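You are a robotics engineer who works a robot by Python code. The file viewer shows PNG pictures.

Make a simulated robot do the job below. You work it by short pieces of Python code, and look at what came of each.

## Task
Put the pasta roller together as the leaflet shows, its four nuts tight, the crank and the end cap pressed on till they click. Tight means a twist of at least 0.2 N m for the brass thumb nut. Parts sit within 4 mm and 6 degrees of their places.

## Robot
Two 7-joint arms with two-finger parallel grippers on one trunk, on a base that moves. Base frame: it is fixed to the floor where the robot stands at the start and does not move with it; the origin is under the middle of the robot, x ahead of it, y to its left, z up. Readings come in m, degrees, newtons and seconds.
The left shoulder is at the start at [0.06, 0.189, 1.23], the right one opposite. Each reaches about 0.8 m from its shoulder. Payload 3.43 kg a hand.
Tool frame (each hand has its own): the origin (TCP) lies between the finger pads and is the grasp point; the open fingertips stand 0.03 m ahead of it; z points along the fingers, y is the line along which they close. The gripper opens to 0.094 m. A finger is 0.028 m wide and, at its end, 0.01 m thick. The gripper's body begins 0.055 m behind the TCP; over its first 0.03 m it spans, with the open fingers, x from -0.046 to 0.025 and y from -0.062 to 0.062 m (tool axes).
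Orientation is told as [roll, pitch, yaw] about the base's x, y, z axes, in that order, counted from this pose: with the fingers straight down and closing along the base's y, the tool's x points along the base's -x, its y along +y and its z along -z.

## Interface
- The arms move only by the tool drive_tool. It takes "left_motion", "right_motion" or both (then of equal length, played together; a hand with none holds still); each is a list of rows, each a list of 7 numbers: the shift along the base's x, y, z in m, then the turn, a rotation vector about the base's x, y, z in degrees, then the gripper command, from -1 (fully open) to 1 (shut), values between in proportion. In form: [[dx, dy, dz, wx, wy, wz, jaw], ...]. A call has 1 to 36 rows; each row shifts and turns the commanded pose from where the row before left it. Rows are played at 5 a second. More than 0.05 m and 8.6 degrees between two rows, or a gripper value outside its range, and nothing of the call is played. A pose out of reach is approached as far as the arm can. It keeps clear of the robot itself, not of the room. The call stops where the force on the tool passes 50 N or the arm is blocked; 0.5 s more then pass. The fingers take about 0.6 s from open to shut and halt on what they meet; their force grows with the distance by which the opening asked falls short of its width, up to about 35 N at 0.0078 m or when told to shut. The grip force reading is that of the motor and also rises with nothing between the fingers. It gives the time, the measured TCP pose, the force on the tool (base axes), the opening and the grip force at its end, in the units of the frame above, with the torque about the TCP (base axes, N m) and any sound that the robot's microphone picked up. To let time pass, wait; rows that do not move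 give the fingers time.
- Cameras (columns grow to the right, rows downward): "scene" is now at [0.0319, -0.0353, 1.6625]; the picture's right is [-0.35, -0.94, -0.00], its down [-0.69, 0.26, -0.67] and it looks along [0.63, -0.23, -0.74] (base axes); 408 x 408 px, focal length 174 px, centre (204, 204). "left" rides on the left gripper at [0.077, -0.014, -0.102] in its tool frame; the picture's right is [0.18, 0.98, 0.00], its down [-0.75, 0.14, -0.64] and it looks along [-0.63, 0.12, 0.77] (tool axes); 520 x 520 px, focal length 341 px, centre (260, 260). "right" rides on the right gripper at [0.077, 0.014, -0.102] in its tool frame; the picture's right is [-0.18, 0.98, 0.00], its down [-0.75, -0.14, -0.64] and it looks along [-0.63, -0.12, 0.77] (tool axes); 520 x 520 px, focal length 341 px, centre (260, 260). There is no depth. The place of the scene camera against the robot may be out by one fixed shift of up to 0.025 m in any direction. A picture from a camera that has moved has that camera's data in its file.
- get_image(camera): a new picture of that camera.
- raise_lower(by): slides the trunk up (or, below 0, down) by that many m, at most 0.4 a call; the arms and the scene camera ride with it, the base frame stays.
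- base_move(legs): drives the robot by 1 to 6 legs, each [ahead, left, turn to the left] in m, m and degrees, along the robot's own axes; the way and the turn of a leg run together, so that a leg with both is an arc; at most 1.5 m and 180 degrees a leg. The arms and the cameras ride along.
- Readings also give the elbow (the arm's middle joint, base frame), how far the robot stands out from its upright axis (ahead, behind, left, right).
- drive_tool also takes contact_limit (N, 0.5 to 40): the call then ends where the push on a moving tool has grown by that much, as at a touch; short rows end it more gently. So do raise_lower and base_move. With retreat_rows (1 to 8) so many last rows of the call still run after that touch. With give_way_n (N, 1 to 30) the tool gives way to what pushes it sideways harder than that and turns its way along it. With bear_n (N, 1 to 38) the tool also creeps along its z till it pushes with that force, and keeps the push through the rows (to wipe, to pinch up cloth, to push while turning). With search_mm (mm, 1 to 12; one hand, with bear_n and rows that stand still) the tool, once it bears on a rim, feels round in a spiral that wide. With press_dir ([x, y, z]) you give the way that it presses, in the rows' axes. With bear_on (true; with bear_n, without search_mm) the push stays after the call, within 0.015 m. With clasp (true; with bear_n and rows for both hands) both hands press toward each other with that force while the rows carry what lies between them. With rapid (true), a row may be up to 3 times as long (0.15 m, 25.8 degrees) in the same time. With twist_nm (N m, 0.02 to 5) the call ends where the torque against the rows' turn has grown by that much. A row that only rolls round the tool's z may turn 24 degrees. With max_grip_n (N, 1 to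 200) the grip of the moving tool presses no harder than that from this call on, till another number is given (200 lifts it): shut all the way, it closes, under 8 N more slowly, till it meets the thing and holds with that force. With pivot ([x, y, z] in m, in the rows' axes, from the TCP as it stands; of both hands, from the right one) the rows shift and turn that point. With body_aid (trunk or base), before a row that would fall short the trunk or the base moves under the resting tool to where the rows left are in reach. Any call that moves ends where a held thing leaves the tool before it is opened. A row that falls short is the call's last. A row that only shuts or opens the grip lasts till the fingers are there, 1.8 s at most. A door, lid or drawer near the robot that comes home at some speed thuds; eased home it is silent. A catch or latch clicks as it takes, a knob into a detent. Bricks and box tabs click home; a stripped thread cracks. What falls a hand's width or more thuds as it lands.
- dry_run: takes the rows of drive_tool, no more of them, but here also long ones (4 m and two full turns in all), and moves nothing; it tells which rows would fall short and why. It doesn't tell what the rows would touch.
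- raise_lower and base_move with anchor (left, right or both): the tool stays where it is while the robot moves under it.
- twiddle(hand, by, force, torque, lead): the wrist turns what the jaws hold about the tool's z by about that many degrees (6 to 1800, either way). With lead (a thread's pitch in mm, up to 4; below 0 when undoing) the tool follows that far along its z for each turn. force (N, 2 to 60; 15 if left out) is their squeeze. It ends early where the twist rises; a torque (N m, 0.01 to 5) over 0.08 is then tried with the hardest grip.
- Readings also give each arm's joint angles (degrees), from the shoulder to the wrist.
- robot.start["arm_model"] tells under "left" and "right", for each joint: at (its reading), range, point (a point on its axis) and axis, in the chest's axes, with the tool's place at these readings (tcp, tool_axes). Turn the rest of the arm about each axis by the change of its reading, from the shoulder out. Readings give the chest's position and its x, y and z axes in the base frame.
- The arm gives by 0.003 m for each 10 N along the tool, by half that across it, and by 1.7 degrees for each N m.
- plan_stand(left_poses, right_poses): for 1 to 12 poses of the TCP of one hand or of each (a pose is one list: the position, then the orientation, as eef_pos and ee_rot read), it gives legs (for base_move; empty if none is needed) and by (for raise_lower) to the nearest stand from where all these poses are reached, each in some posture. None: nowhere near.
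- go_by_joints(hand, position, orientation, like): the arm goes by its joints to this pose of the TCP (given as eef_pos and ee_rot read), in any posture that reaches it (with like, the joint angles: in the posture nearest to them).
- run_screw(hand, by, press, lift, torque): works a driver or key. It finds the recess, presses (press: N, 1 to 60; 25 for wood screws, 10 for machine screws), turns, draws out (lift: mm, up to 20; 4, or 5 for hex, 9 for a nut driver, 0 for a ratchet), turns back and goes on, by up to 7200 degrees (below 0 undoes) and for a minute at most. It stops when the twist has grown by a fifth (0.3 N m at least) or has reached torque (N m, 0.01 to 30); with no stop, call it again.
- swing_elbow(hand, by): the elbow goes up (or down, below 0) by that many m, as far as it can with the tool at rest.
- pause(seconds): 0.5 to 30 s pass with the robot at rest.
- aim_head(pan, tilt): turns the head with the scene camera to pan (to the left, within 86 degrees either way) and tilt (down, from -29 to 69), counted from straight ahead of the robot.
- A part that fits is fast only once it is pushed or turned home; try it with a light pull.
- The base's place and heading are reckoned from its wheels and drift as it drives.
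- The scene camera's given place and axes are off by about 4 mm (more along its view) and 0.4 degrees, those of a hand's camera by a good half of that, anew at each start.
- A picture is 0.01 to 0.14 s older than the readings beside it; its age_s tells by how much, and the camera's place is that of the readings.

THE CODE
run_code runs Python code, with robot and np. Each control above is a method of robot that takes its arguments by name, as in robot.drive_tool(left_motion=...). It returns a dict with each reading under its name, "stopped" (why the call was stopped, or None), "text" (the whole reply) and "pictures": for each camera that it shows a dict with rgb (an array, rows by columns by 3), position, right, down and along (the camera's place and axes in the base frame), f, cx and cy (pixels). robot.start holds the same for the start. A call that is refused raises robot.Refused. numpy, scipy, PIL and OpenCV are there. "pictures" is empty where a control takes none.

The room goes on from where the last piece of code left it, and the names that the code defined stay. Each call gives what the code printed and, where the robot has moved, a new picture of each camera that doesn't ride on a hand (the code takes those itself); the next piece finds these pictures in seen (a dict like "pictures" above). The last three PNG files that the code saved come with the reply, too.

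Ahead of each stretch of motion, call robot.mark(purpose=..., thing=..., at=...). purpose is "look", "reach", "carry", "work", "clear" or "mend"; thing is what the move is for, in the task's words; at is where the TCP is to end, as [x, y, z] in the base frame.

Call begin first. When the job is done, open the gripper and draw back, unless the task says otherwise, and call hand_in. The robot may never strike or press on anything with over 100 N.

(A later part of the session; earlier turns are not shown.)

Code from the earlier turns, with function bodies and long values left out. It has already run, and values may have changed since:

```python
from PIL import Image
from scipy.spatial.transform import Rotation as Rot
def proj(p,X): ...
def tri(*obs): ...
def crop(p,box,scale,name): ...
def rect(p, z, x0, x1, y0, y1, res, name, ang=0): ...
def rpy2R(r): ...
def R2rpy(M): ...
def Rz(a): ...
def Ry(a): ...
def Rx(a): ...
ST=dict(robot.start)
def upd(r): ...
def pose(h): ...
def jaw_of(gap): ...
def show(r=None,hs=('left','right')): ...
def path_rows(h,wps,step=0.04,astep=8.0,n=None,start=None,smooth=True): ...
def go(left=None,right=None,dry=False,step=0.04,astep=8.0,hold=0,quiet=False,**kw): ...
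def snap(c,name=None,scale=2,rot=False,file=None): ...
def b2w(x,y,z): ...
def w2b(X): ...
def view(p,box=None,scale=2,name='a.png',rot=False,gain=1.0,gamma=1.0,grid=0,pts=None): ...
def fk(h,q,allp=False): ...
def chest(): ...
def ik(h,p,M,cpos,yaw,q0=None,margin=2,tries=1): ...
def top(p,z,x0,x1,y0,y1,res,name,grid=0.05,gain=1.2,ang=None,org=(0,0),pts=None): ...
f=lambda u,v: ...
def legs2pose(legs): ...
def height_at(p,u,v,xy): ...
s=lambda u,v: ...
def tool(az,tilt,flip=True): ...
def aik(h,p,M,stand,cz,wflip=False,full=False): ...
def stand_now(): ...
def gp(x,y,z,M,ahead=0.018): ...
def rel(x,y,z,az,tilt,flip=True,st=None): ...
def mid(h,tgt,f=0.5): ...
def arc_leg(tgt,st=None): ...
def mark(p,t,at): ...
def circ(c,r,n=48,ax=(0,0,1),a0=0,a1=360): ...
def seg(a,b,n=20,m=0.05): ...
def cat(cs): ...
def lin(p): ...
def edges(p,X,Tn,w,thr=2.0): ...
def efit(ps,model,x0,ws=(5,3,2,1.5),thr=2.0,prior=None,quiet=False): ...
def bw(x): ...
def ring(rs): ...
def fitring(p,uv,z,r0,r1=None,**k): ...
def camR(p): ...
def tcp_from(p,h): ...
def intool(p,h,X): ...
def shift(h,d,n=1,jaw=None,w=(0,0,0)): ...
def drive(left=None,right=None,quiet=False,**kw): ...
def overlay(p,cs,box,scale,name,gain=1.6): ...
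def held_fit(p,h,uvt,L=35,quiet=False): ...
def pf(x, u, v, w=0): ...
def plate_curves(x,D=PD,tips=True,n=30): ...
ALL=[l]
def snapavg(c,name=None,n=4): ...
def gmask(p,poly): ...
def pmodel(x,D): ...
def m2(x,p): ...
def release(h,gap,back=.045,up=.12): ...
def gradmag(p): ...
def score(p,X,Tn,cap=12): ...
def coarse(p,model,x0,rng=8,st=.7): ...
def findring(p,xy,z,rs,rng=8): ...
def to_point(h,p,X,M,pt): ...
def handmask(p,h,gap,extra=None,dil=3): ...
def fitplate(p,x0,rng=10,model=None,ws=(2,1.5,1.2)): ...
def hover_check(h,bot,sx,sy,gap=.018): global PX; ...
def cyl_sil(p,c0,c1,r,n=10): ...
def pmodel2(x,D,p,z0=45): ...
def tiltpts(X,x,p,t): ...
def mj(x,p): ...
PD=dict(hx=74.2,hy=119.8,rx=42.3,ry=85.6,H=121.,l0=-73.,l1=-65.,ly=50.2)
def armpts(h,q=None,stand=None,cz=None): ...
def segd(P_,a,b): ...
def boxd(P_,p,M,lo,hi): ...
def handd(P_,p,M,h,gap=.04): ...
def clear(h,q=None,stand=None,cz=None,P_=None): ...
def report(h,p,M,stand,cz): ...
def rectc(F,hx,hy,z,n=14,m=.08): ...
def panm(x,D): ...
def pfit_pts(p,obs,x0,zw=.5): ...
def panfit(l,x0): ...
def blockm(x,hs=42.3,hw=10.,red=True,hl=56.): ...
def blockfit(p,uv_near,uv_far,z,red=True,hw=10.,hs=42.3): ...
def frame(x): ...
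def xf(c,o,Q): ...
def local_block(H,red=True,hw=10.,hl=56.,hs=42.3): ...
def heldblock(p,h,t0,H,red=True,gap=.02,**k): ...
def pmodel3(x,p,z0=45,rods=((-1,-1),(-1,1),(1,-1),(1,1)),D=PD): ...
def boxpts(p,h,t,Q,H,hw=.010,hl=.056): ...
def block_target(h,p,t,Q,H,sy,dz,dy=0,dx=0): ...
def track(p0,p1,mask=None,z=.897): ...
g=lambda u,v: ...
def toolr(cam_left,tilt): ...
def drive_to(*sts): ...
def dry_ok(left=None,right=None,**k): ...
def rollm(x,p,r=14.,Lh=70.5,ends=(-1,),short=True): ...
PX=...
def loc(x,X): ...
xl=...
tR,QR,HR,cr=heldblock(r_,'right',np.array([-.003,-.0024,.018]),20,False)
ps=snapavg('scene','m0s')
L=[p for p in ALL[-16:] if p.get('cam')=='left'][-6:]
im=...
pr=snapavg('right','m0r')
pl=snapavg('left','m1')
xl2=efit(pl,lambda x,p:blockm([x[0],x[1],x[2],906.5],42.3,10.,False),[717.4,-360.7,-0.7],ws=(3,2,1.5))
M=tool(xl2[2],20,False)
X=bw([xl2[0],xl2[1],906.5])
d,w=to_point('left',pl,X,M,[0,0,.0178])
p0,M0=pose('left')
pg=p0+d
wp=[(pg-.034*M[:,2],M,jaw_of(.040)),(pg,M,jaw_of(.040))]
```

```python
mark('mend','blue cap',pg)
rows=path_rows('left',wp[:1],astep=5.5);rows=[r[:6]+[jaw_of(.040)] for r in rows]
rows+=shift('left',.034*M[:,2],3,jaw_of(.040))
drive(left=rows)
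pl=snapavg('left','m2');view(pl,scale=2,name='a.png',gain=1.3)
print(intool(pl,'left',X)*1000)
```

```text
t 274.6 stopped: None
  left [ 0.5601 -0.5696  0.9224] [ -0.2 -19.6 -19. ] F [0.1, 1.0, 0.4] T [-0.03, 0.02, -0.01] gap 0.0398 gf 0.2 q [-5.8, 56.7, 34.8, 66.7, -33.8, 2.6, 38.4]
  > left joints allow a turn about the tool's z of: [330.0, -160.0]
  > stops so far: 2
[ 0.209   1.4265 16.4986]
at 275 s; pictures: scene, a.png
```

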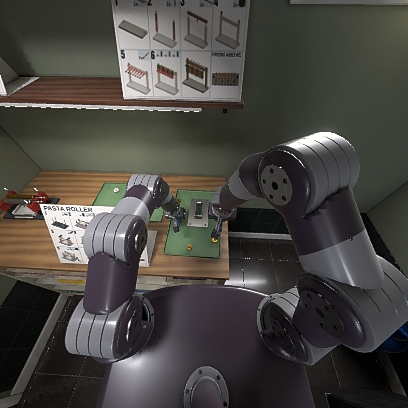

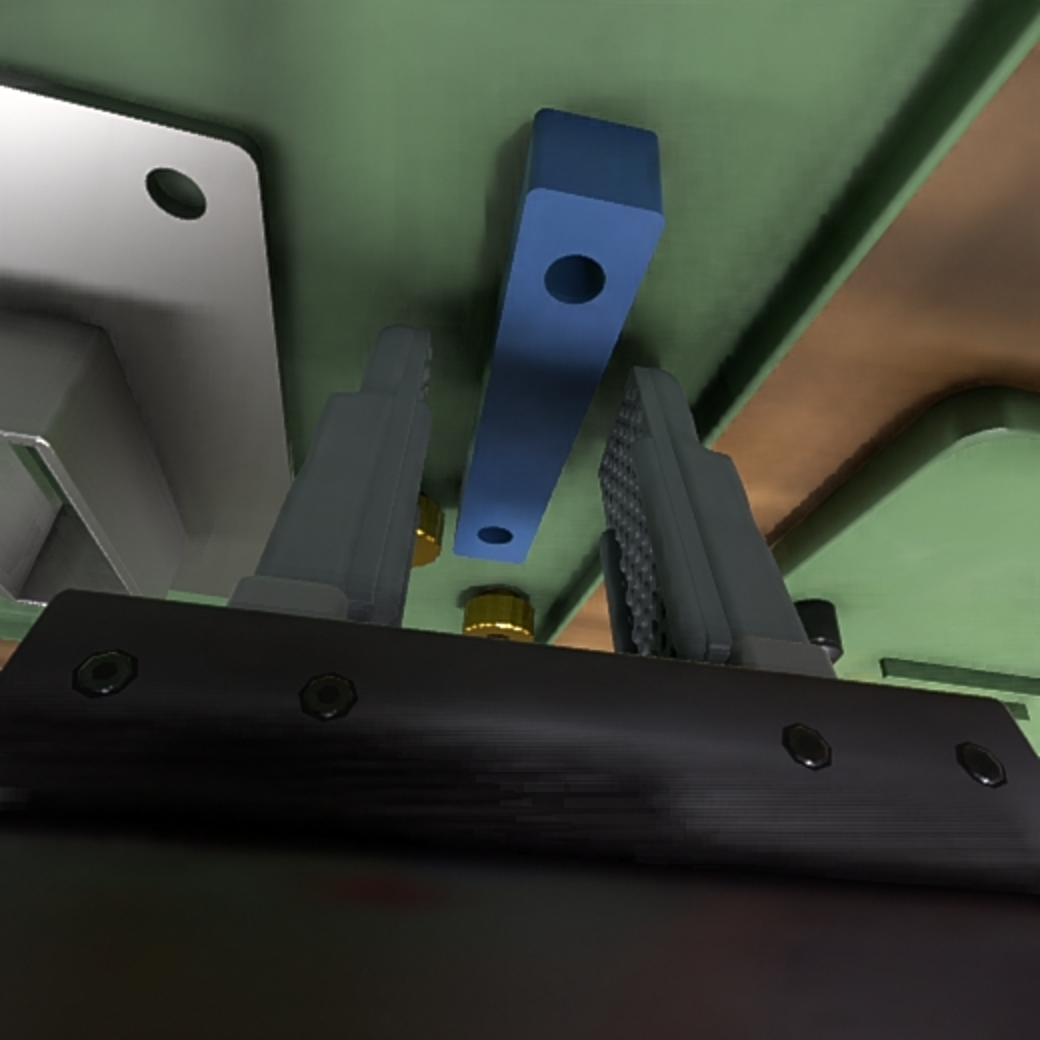

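```python
mark('mend','blue cap',pose('left')[0]+[0,0,.015])
drive(left=shift('left',[0,0,0],1,1.0))
p1=snapavg('left','m3')
drive(left=shift('left',[0,0,.015],2,1.0)+shift('left',[0,0,0],2,1.0))
p2=snapavg('left','m4')
im=np.concatenate([np.asarray(p['rgb'],float)[20:340,130:390] for p in (p1,p2)],1)
Image.fromarray(np.clip(im*1.4,0,255).astype(np.uint8)).resize((1300,800),Image.BICUBIC).save('a.png')
for p in (p1,p2):
    t,Q,H,cs=heldblock(p,'left',[0,0,.0165],20,False);print(t*1000,H,R2rpy(Q) if 0 else np.degrees(Rot.from_matrix(Q).as_rotvec()))
```

```text
t 275.3 stopped: None
  left [ 0.5599 -0.57    0.9225] [  0.2 -19.9 -19.1] F [0.4, 0.8, 0.2] T [-0.03, 0.01, -0.03] gap 0.0191 gf 34.7 q [-6.0, 55.2, 38.2, 64.1, -34.7, 3.0, 39.2]
  > left joints allow a turn about the tool's z of: [330.0, -160.0]
  > stops so far: 2
t 276.3 stopped: None
  left [ 0.5591 -0.5708  0.9372] [  0.2 -19.7 -19.1] F [-0.3, 0.0, -1.7] T [0.02, 0.02, -0.03] gap 0.0191 gf 35.3 q [-6.1, 53.8, 35.2, 68.5, -33.3, 3.3, 38.0]
  > left joints allow a turn about the tool's z of: [330.0, -160.0]
  > stops so far: 2
   fit [ 717.1  -362.35   -0.73  906.48    0.6    19.66] n 73 / 116 inl 59 med 0.15
[ 0.7326  0.0633 16.5992] 19.660385030907225 [   0.2243 -159.4821   -0.0892]
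   fit [ 717.77 -363.63   -0.73  921.99    0.55   19.94] n 73 / 116 inl 59 med 0.2
[ 0.5957  0.1134 16.8016] 19.93855652489103 [   0.2168 -159.6187   -0.2217]
at 276 s; pictures: scene, a.png
```

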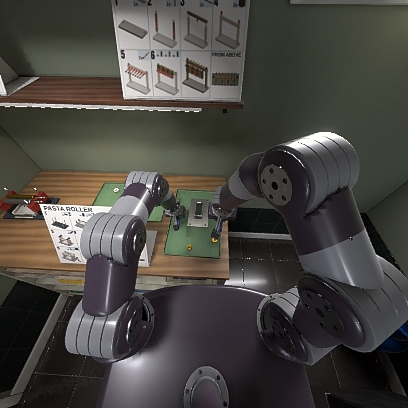

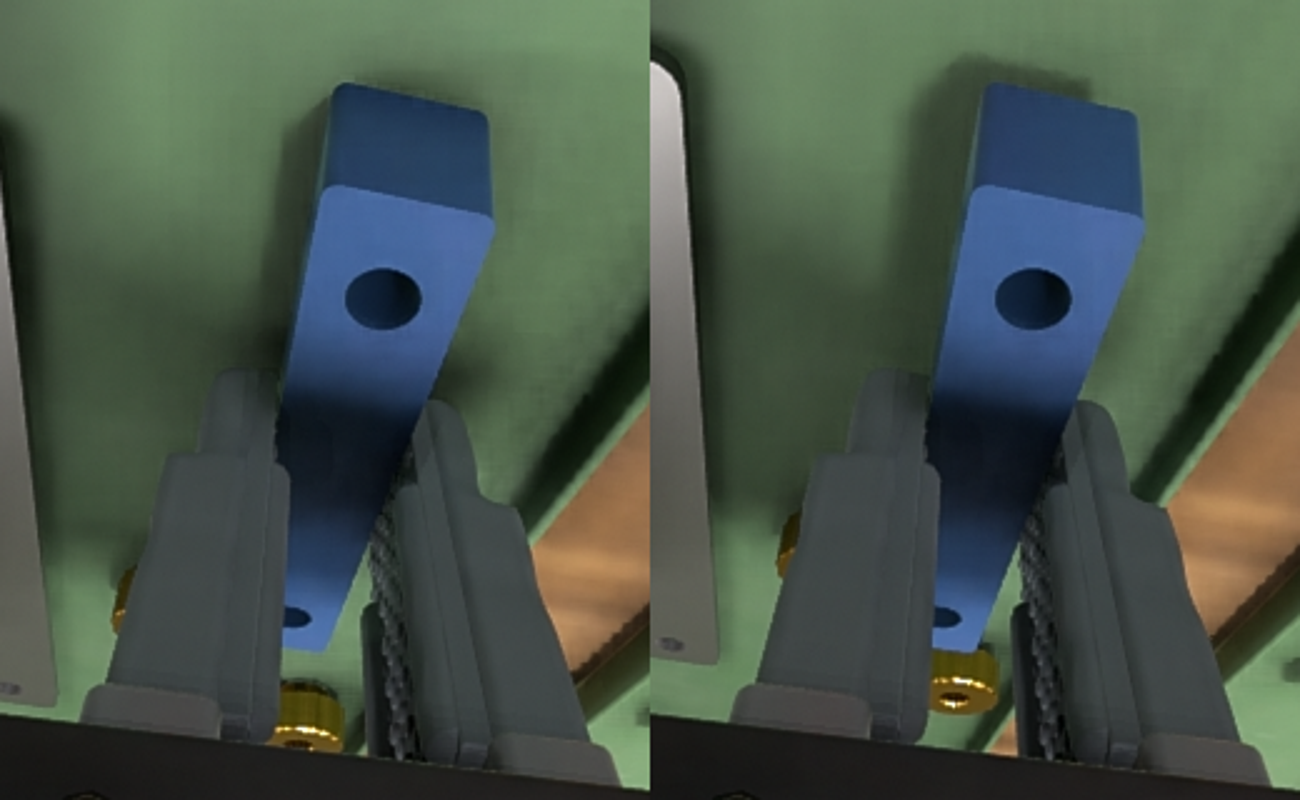

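```python
tL,QL,HL=t,Q,20.
TL=rel(.43,.20,1.235,0,20,False);TR=rel(.44,-.06,1.235,0,20,False)
p0,_=pose('left')
wl=[(p0+[0,0,.07],None,1),(TL[0]-[0,0,.06]+b2w(0.03,-.015,0),None,1),TL+(1,)];wr=[TR+(1,)]
print(w2b(p0),w2b(TL[0]),w2b(TR[0]))
if dry_ok(left=wl,right=wr):
    mark('carry','blue caps',TL[0]);go(left=wl,right=wr,step=.035)
p2=snapavg('left','m5');view(p2,scale=1.5,name='a.png',gain=1.3)
t,Q,H,cs=heldblock(p2,'left',tL,20,False);print(t*1000,H,np.degrees(Rot.from_matrix(Q).as_rotvec()))
```

```text
[ 0.7113 -0.3639  0.9372] [ 0.5877 -0.3106  1.235 ] [ 0.6    -0.5705  1.235 ]
9 rows; every row is in reach
t 279.4 stopped: None
  left [ 0.4577 -0.4821  1.2344] [  0.  -20.1 -18.2] F [0.5, -0.5, -1.2] T [-0.03, 0.01, 0.0] gap 0.0191 gf 35.2 q [1.5, 7.9, 6.1, 125.2, 1.9, 20.5, -3.5]
  right [ 0.388  -0.7315  1.2358] [  0.3 -20.1 -18. ] F [0.3, -0.6, -1.5] T [-0.02, 0.03, -0.01] gap 0.0188 gf 35.0 q [-22.1, 8.4, 13.9, 113.1, -16.1, 26.7, 35.2]
  > left joints allow a turn about the tool's z of: [160.0, -170.0]
  > right joints allow a turn about the tool's z of: [130.0, -210.0]
  > stops so far: 2
   fit [ 592.36 -311.45    0.55 1219.69    1.22   18.35] n 66 / 116 inl 59 med 0.16
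[ 1.8654 -0.4582 14.3267] 18.34543255880058 [  -0.3501 -158.5012    0.1935]
at 279 s; pictures: scene, a.png
```

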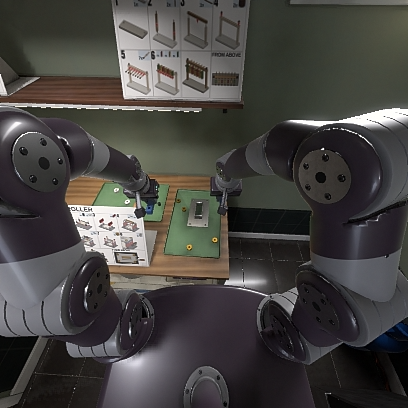

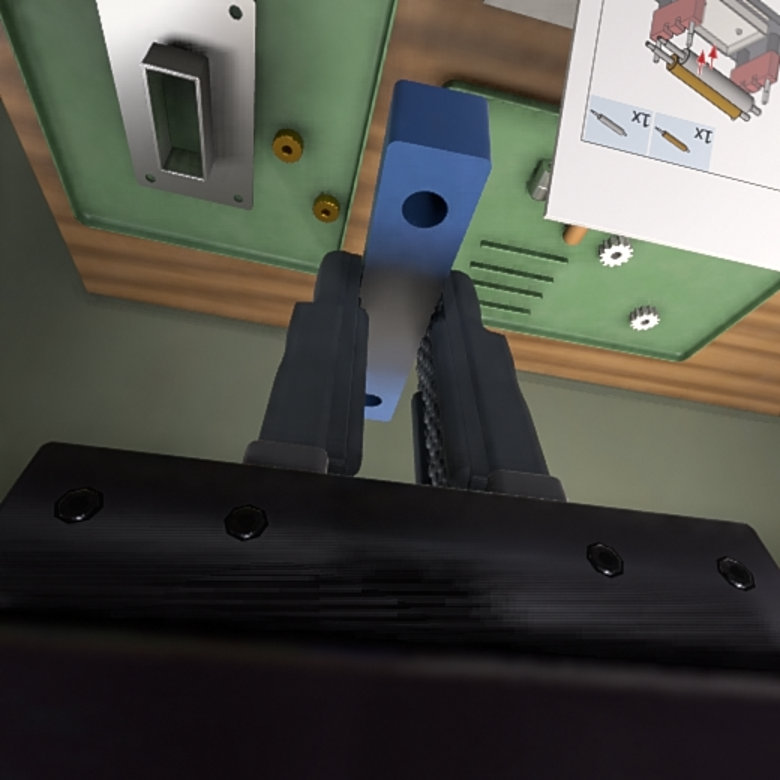

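```python
mark('carry','blue caps',b2w(.61,.53,1.235))
r=drive_to((.175,.33,0));show(r)
pl=snapavg('left','n0');pr=snapavg('right','n0r');ps=snapavg('scene','n0s')
overlay(pl,pmodel3(PX,pl,84),(0,0,520,340),2,'a.png',1.3);overlay(pr,pmodel3(PX,pr,84),(0,0,520,340),2,'b.png',1.3)
```

```text
base None [0.1656 0.3262 1.3   ]
t 283.8 stopped: None
  left [0.7296 0.3175 1.2343] [ -0.2 -20.3 -17.6] F [-0.4, -0.1, -1.6] T [-0.01, 0.02, 0.02] gap 0.0191 gf 35.2 q [1.4, 7.9, 6.0, 125.3, 1.7, 20.6, -3.2]
  right [0.6611 0.0659 1.2368] [  0.2 -19.9 -17.2] F [-0.1, -0.4, -1.5] T [0.02, 0.07, -0.01] gap 0.0188 gf 35.1 q [-22.0, 8.4, 13.9, 113.1, -16.0, 26.7, 35.1]
  > stops so far: 2
at 284 s; pictures: scene, a.png, b.png
```

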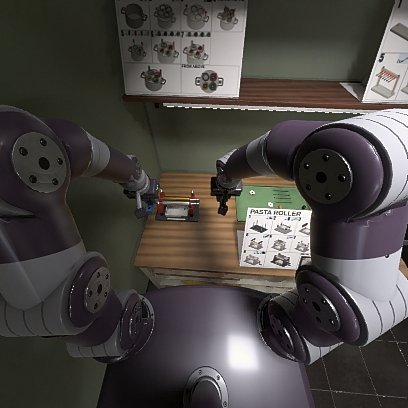

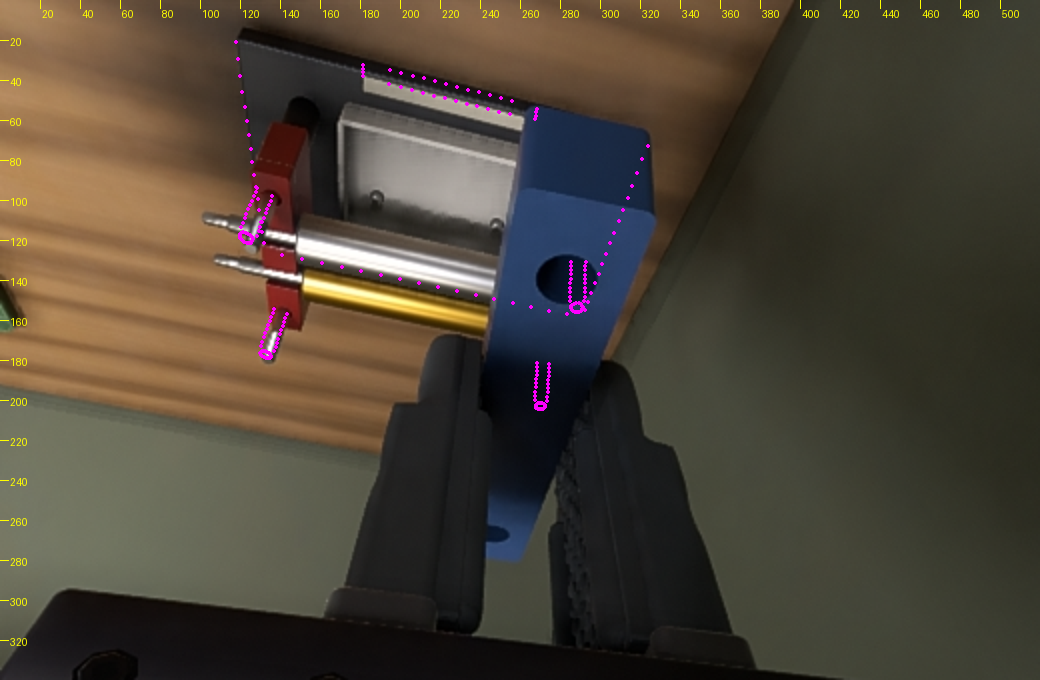

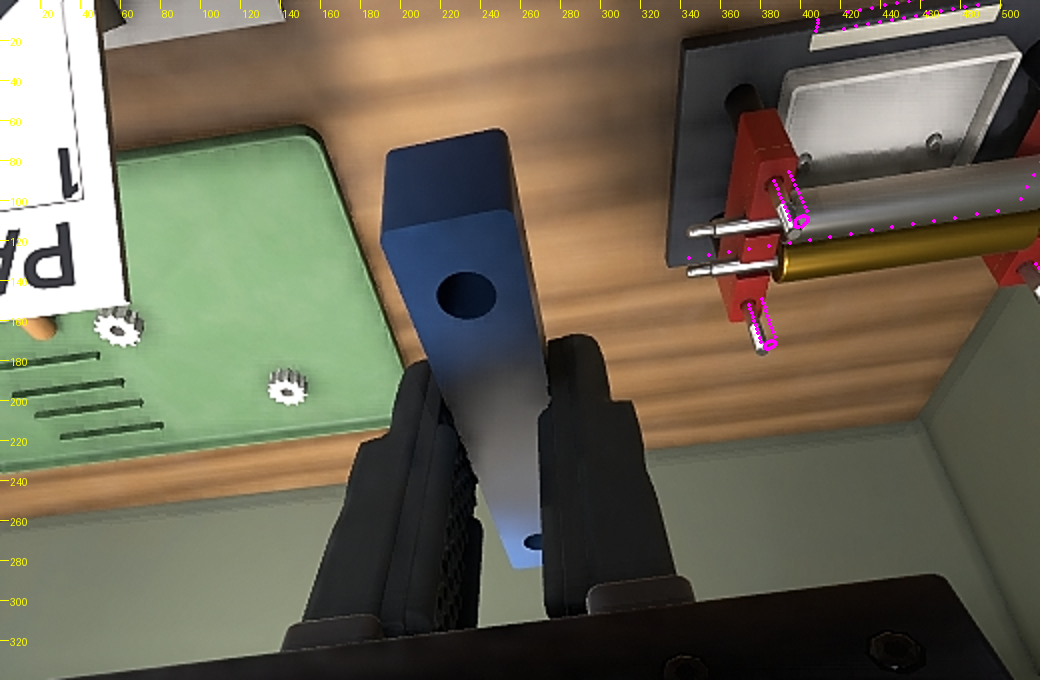

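```python
H_=PD['H'];rx,ry=PD['rx'],PD['ry']
xL=pfit_pts(pl,[((-rx,-ry,H_),(124,121)),((rx,-ry,H_),(134,178)),((PD['l0'],-PD['ly'],0),(182,37)),((PD['l1'],-PD['ly'],0),(181.5,44.5)),((-PD['hx'],-PD['hy'],0),(118.5,22))],PX)
xR=pfit_pts(pr,[((-rx,-ry,H_),(396.5,115)),((rx,-ry,H_),(381,173.5)),((PD['l0'],-PD['ly'],0),(406,17.5)),((PD['l1'],-PD['ly'],0),(405,25.5)),((PD['hx'],-PD['hy'],0),(333.5,133))],PX)
def cap_hover(h,p,t,Q,x,sy,dz=15,dy=-26):
    global PX
    PX=np.array(x);d,w,M=block_target(h,p,t,Q,20.,sy,dz,dy);p0,M0=pose(h);return p0+d,Rot.from_rotvec(np.radians(w)).as_matrix()@M0
hl=cap_hover('left',pl,tL,QL,xL,1);hr=cap_hover('right',pr,tR,QR,xR,-1)
for h,x in(('left',hl),('right',hr)): print(w2b(x[0]),R2rpy(x[1]));report(h,*x,stand_now(),1.30)
go(left=[hl],right=[hr],dry=True);print(ST['chest position'])
```

```text
pts fit [784.2  492.17  -0.83 892.04] res [ 0.7  2.  -0.1  1.4 -0.5 -0.1 -0.  -0.4 -0.2 -2.  -1.9]
   pts fit [787.25 491.02  -2.38 891.57] res [ 0.5  1.  -0.4  2.   0.4 -1.  -0.4 -1.1 -0.3  0.4 -2.1]
[0.7795 0.55   1.0671] [  0.0892 -20.5016 -19.2548]
left slope 25 .. 49 clear 0.364 .. 0.365 best (33.4, array([ 3., 51., 14., 73.,  4., 22., -8.])) {'fing': np.float64(0.375), 'body': np.float64(0.341), 'cam': np.float64(0.352)}
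[0.7756 0.3809 1.0667] [  0.3498 -20.0742 -20.7202]
right slope 20 .. 39 clear 0.192 .. 0.207 best (20.7, array([-26.,  66.,  -1.,  64., -17.,  34.,  42.])) {'fing': np.float64(0.221), 'body': np.float64(0.183), 'cam': np.float64(0.214)}
7 rows; every row is in reach
[0.263, 0.257, 1.3064]
at 284 s; pictures: scene
```

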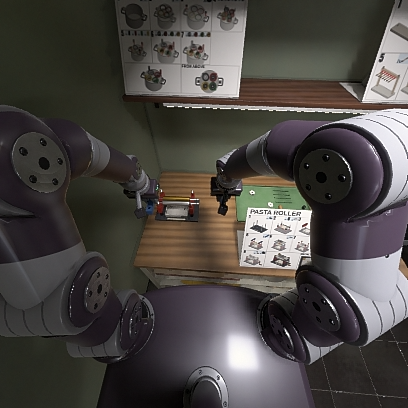

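```python
xL[3]=xR[3]=896.5;xL[0]-=3;xR[0]-=3;xL[2]=-.8;xR[2]=-1.5
hl=cap_hover('left',pl,tL,QL,xL,1);hr=cap_hover('right',pr,tR,QR,xR,-1)
mark('carry','blue caps',hl[0])
go(left=[hl],right=[hr],step=.033)
pl=snapavg('left','n1');pr=snapavg('right','n1r')
overlay(pl,pmodel3(xL,pl,84),(0,0,520,340),2.5,'a.png',1.5);overlay(pr,pmodel3(xR,pr,84),(0,0,520,340),2.5,'b.png',1.5)
```

```text
t 285.9 stopped: None
  left [0.9096 0.2738 1.0711] [  0.4 -20.4 -19.1] F [0.3, 0.0, -1.3] T [-0.02, -0.01, 0.03] gap 0.0191 gf 34.7 q [2.5, 53.0, 6.1, 81.8, 3.5, 18.4, -7.4]
  right [0.8532 0.1143 1.0693] [  0.3 -20.2 -19.6] F [0.2, 1.6, -1.4] T [0.03, 0.01, -0.02] gap 0.0188 gf 34.5 q [-26.0, 60.1, 8.1, 62.2, -17.3, 32.5, 41.6]
  > left joints allow a turn about the tool's z of: [160.0, -180.0]
  > right joints allow a turn about the tool's z of: [130.0, -210.0]
  > stops so far: 2
at 286 s; pictures: scene, a.png, b.png
```

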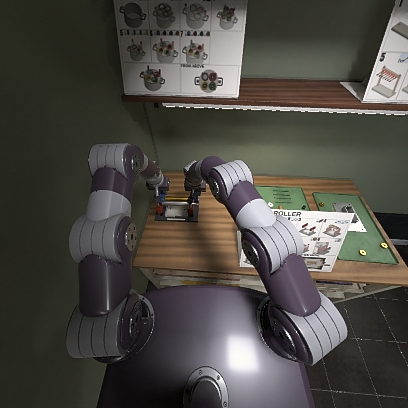

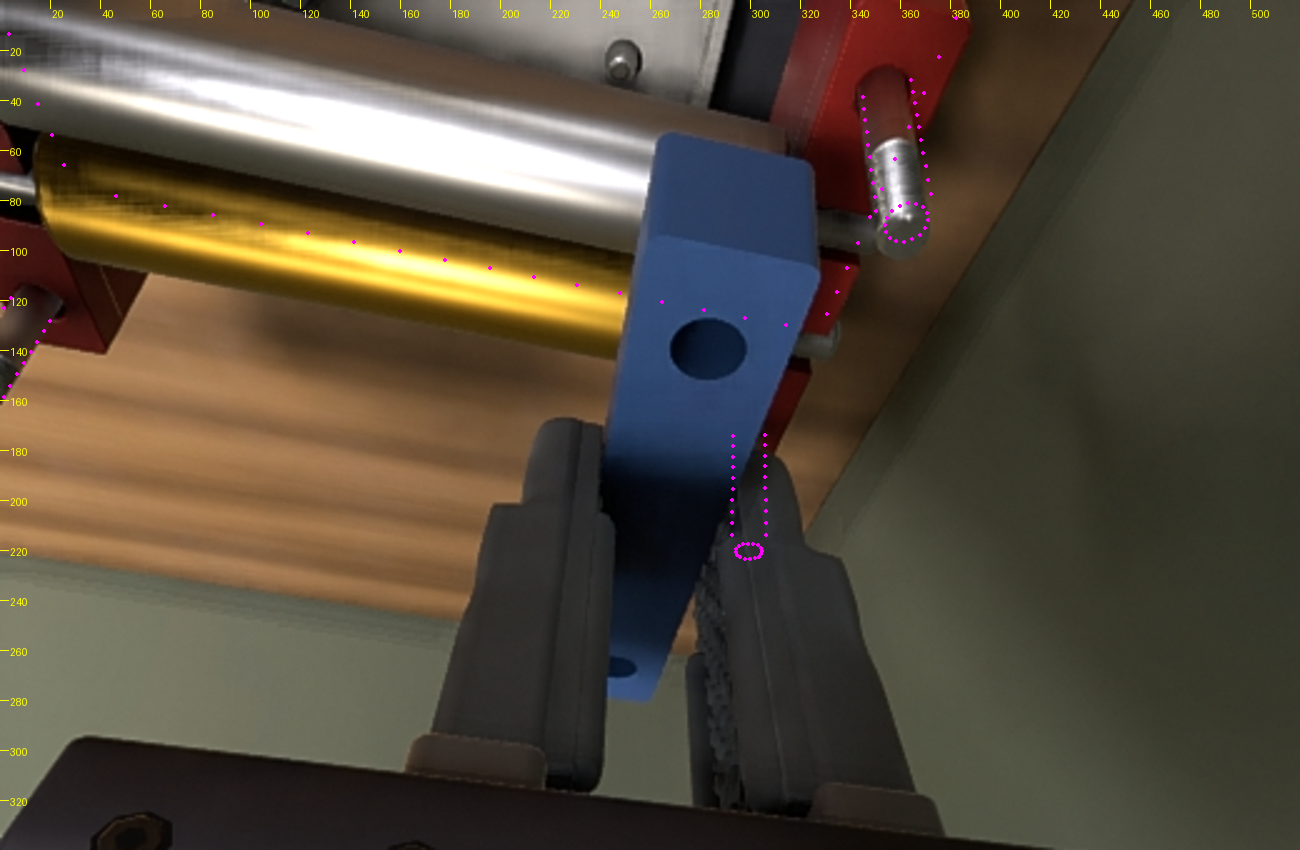

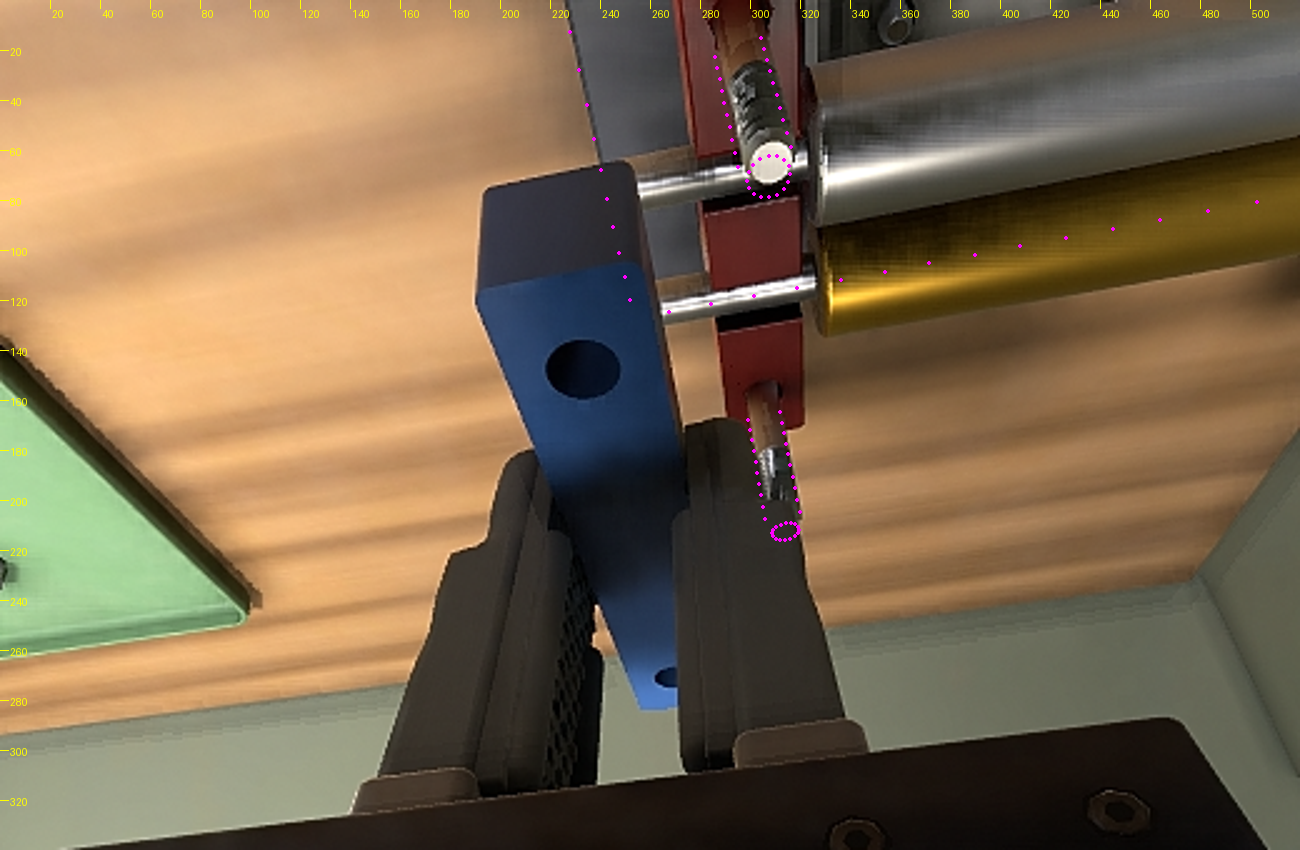

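```python
def rodm(x,p,rods,z0=82,z1=100,tips=None):
    cs=[]
    for a,b in rods:
        cs+=cyl_sil(p,pf(x,a*rx,b*ry,z0),pf(x,a*rx,b*ry,z1),.004,12)
        cs+=cyl_sil(p,pf(x,a*rx,b*ry,104),pf(x,a*rx,b*ry,H_-2),.0037,8)
    for a,b in (tips if tips is not None else rods): cs.append(circ(pf(x,a*rx,b*ry,H_),.0033,20))
    return cat(cs)
def rollsil(x,p,y0=-60,y1=60):
    cs=[]
    for s in(-1,1):
        c=cyl_sil(p,pf(x,s*15,y0,74),pf(x,s*15,y1,74),.01385,20);cs+=c
    return cat(cs)
for h,p,t,Q in(('left',pl,tL,QL),('right',pr,tR,QR)):
    tt,QQ,HH,cs=heldblock(p,h,t,20,False);print(h,tt*1000,t*1000,HH,np.degrees(Rot.from_matrix(QQ).as_rotvec()),np.degrees(Rot.from_matrix(Q).as_rotvec()))
    handmask(p,h,.02,boxpts(p,h,t,Q,20),dil=2)
x1=pfit_pts(pl,[((-rx,ry,H_),(361,94)),((-rx,ry,80),(353,36)),((rx,-ry,80),(17,122))],xL)
x2=pfit_pts(pr,[((-rx,-ry,H_),(308,64.5)),((rx,-ry,80),(305,159)),((rx,-ry,101.5),(309,181))],xR)
x1=efit(pl,lambda x,p:rodm(x,p,[(-1,1),(1,-1)],tips=[(-1,1)]),x1,ws=(2,1.5),prior=[0,0,0,.5])
x2=efit(pr,lambda x,p:rodm(x,p,[(-1,-1),(1,-1)],tips=[(-1,-1)]),x2,ws=(2,1.5),prior=[0,0,0,.5])
overlay(pl,cat([rodm(x1,pl,[(-1,1),(1,-1)]),rollsil(x1,pl)]),(0,0,400,200),3.5,'a.png',1.8)
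overlay(pr,cat([rodm(x2,pr,[(-1,-1),(1,-1)]),rollsil(x2,pr)]),(220,0,520,220),4,'b.png',1.8)
```

```text
fit [ 778.43  547.62   -0.27 1057.55    1.4    18.01] n 63 / 116 inl 58 med 0.09
left [ 2.2775 -0.5249 13.6036] [ 0.5957  0.1134 16.8016] 18.01155036760304 [  -0.4756 -158.0662   -0.5046] [   0.2168 -159.6187   -0.2217]
   fit [ 779.97  377.42   -1.36 1053.45   -0.11   20.03] n 69 / 116 inl 59 med 0.18
right [-2.5977 -2.553  18.0865] [-2.399  -2.535  17.7552] 20.02842712896184 [   0.4494 -160.028    -0.6023] [   0.4433 -159.9356   -0.5834]
   pts fit [783.06 492.37  -0.73 897.7 ] res [ 0.2  1.4 -0.5 -1.4  0.5 -0.5  0.6]
   pts fit [782.28 491.37  -1.54 896.19] res [ 0.   0.2 -0.4 -1.9  0.3  1.5 -0.2]
   fit [781.85 491.64  -0.58 900.42] n 69 / 100 inl 59 med 0.2
   fit [782.17 491.44  -1.63 896.5 ] n 71 / 100 inl 52 med 0.25
at 286 s; pictures: a.png, b.png
```

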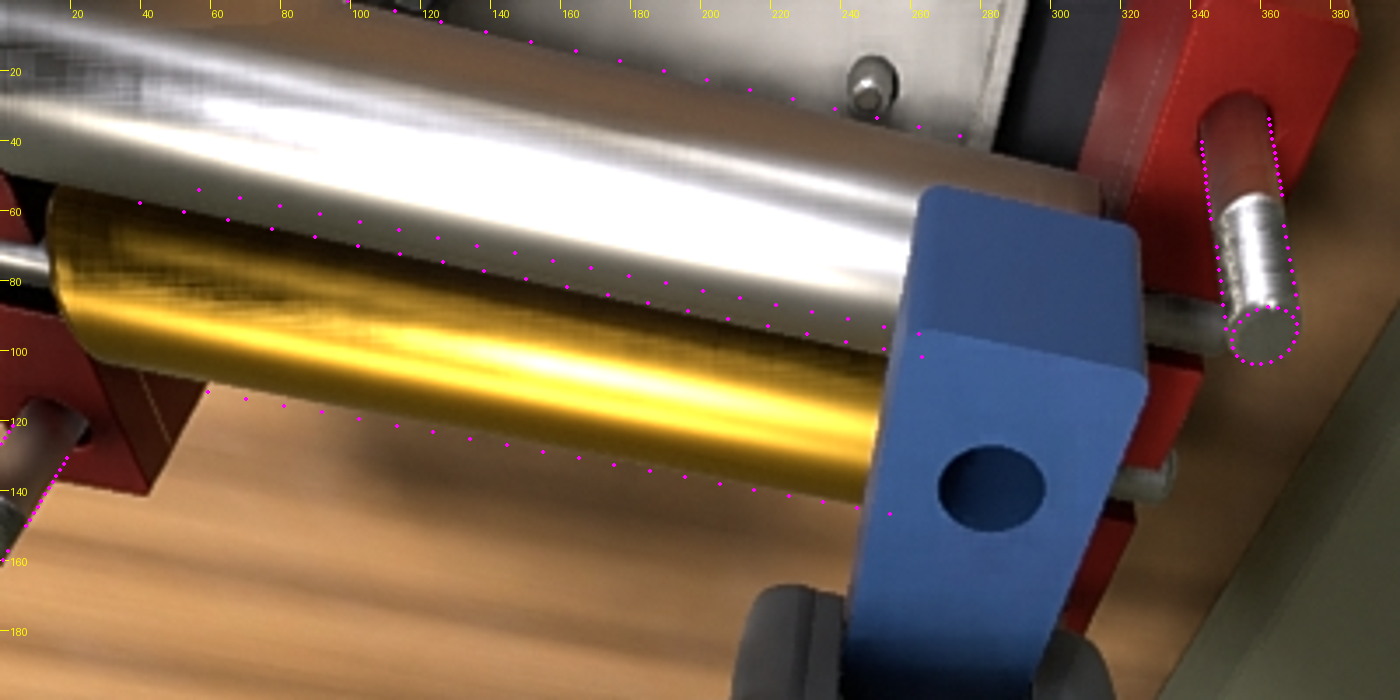

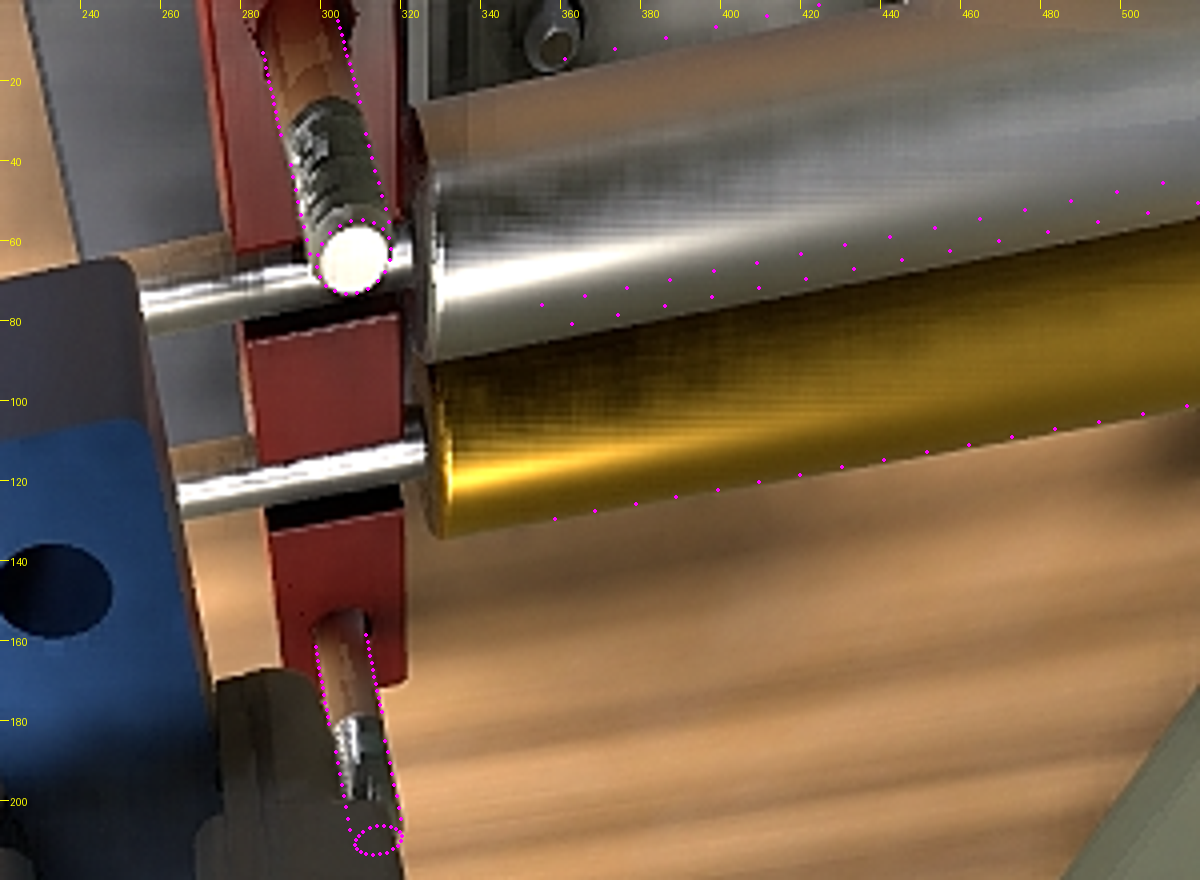

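```python
a,B=tcp_from(pl,'left')
overlay(pl,xf(local_block(20,False),a+B@tL,B@QL),(200,30,360,300),4,'a.png',1.8)
def redm(x,p,sy,dx=0,dy=0):
    F=lambda u,v,w=80:pf(x,u+dx,sy*ry+v+dy,w);cs=[]
    for a_,b_ in[(-53,-22),(-8,8),(22,53)]:
        for s in(-1,1): cs.append(seg(F(a_,s*10),F(b_,s*10),8))
    for u in(-21,-9,9,21,-56,56): cs.append(seg(F(u,-10),F(u,10),5,.15))
    return cat(cs)
for z in(895,897,899):
    x=efit(pl,lambda x,p:rodm(np.r_[x,z],p,[(-1,1),(1,-1)],tips=[]),x1[:3],ws=(2,1.5),quiet=True)
    xp=pfit_pts(pl,[((-rx,ry,H_),(361,95)),((rx,-ry,80),(17,122))],np.r_[x,z],zw=50)
    print(z,x,w2b(pf(np.r_[x,z],-rx,ry,H_))*1000,w2b(pf(xp,-rx,ry,H_))*1000)
x1=np.array([783.0,492.1,-.7,897.5])
overlay(pl,cat([rodm(x1,pl,[(-1,1),(1,-1)]),rollsil(x1,pl),redm(x1,pl,1),redm(x1,pl,-1)]),(0,0,400,200),3.5,'b.png',1.8)
overlay(pr,cat([rodm(x2,pr,[(-1,-1),(1,-1)]),redm(x2,pr,-1)]),(220,0,380,220),4,'c.png',1.8)
```

```text
pts fit [784.22 492.44  -1.06 895.  ] res [-1.5  0.1  2.5 -2.6  0.1]
895 [780.7089 490.9029   0.2739] [ 738.0001  576.2997 1017.5   ] [ 743.5155  578.807  1017.502 ]
   pts fit [783.35 492.28  -0.76 897.  ] res [-0.6  0.   0.9 -1.   0. ]
897 [781.6549 491.4772  -0.4216] [ 739.9859  577.3861 1019.5   ] [ 742.1885  578.4346 1019.5007]
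   pts fit [782.48 492.11  -0.46 899.  ] res [ 0.4 -0.  -0.7  0.7 -0. ]
899 [781.8505 491.6312  -0.6057] [ 740.4578  577.6737 1021.5   ] [ 740.8635  578.043  1021.4994]
at 286 s; pictures: a.png, b.png, c.png
```

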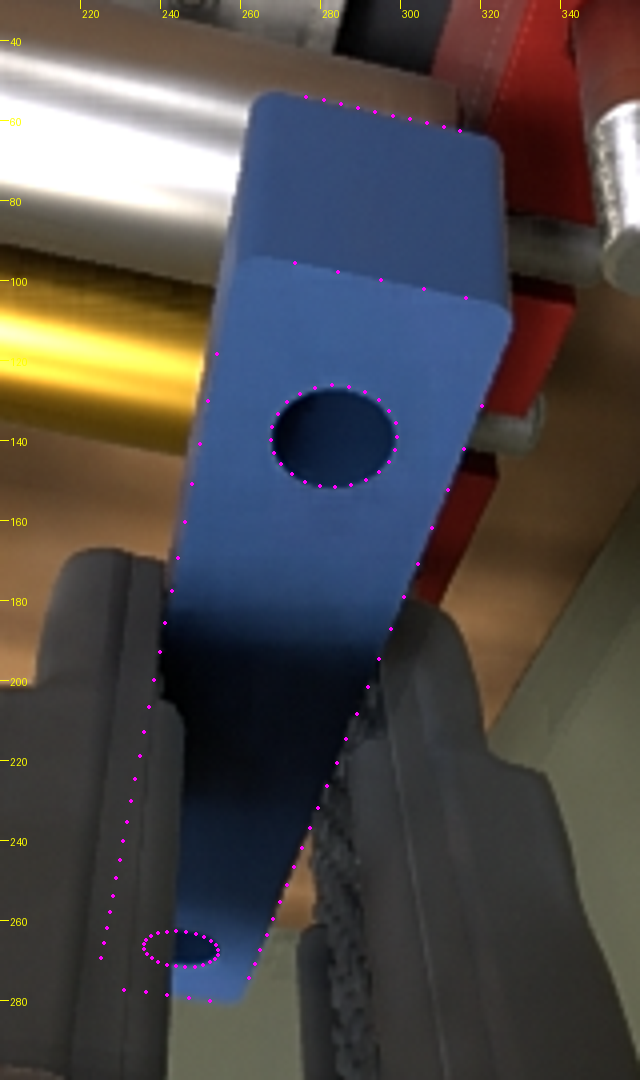

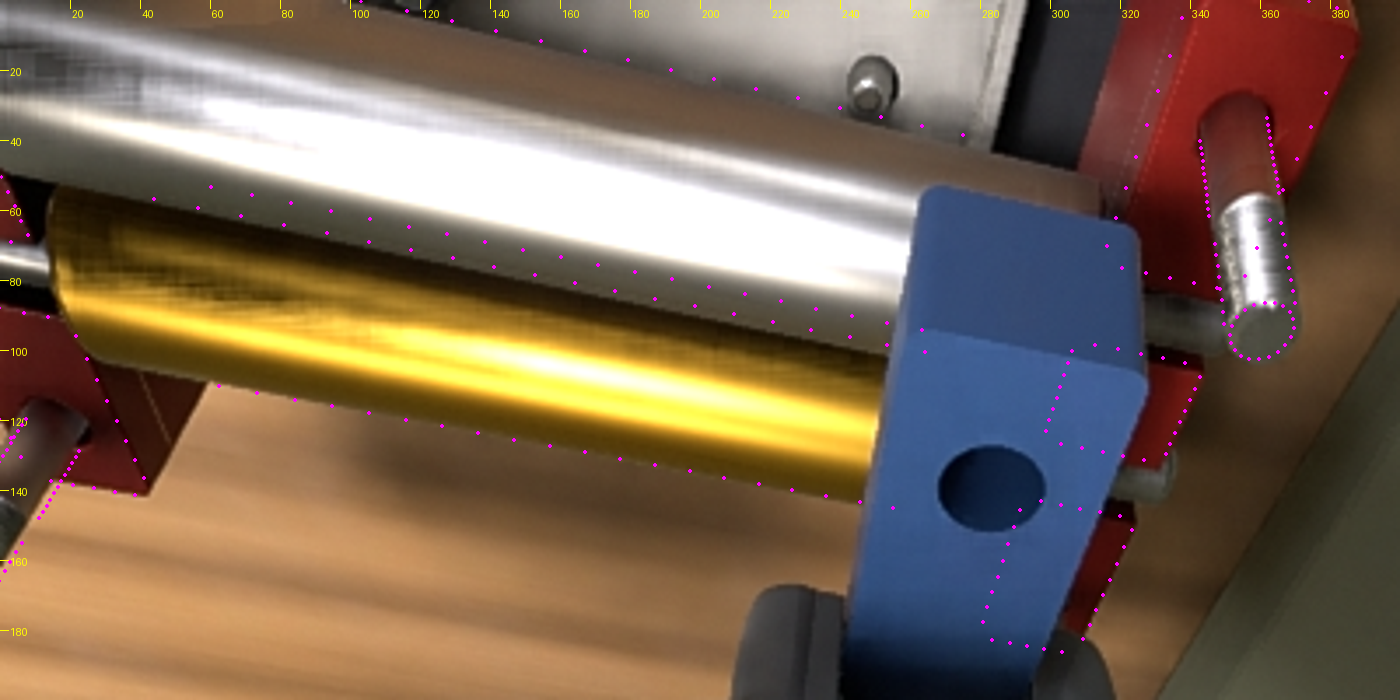

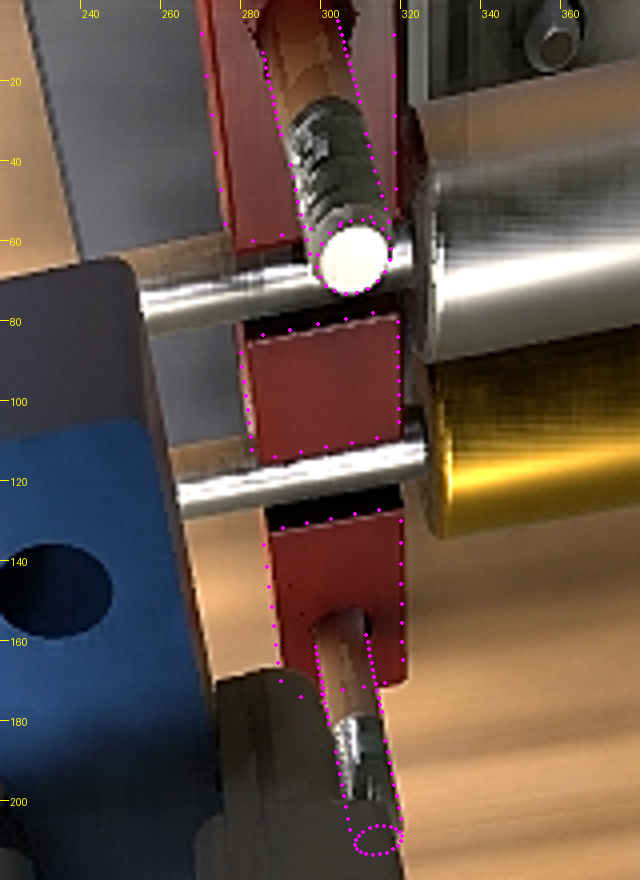

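```python
x1=np.array([782.4,491.9,-.6,899.])
PX=x1;dl,wl,Ml=block_target('left',pl,tL,QL,20.,1,4)
PX=x2;dr,wr,Mr=block_target('right',pr,tR,QR,20.,-1,4)
print(w2b(dl)*1000,wl,w2b(dr)*1000,wr)
mark('carry','blue caps',pose('left')[0]+dl)
drive(left=shift('left',dl,3,w=wl),right=shift('right',dr,3,w=wr))
pl2=snapavg('left','n2');pr2=snapavg('right','n2r')
overlay(pl2,cat([rodm(x1,pl2,[(-1,1),(1,-1)]),rollsil(x1,pl2),redm(x1,pl2,1),redm(x1,pl2,-1)]),(0,0,400,240),3.3,'a.png',1.8)
overlay(pr2,cat([rodm(x2,pr2,[(-1,-1),(1,-1)]),rollsil(x2,pr2),redm(x2,pr2,-1)]),(120,0,520,240),3.3,'b.png',1.8)
for h,p,t,Q,x,sy in(('left',pl2,tL,QL,x1,1),('right',pr2,tR,QR,x2,-1)):
    PX=x;d,w,_=block_target(h,p,t,Q,20.,sy,4);print(h,w2b(d)*1000,w)
```

```text
[ 2.2112 29.3078 -9.635 ] [-0.2181  0.2368  0.1242] [  0.0884  28.4715 -10.686 ] [-0.0044  0.0228 -0.2756]
t 287.1 stopped: None
  left [0.9199 0.2999 1.0619] [ -0.1 -20.5 -19. ] F [-0.6, 0.4, -1.3] T [0.01, 0.02, 0.01] gap 0.0191 gf 35.1 q [6.1, 55.0, 6.3, 79.5, 8.7, 19.0, -15.6]
  right [0.8614 0.1405 1.0583] [  0.2 -20.  -20. ] F [-0.1, 0.0, -0.6] T [0.02, 0.02, 0.02] gap 0.0188 gf 34.9 q [-28.8, 65.2, 6.2, 56.3, -17.5, 36.1, 44.3]
  > left joints allow a turn about the tool's z of: [150.0, -180.0]
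  > right joints allow a turn about the tool's z of: [130.0, -210.0]
  > stops so far: 2
left [ 1.0852  0.8612 -0.5671] [0.1208 0.078  0.1646]
right [ 0.9178 -0.1768 -0.1066] [-0.0453 -0.0035  0.1512]
at 287 s; pictures: scene, a.png, b.png
```

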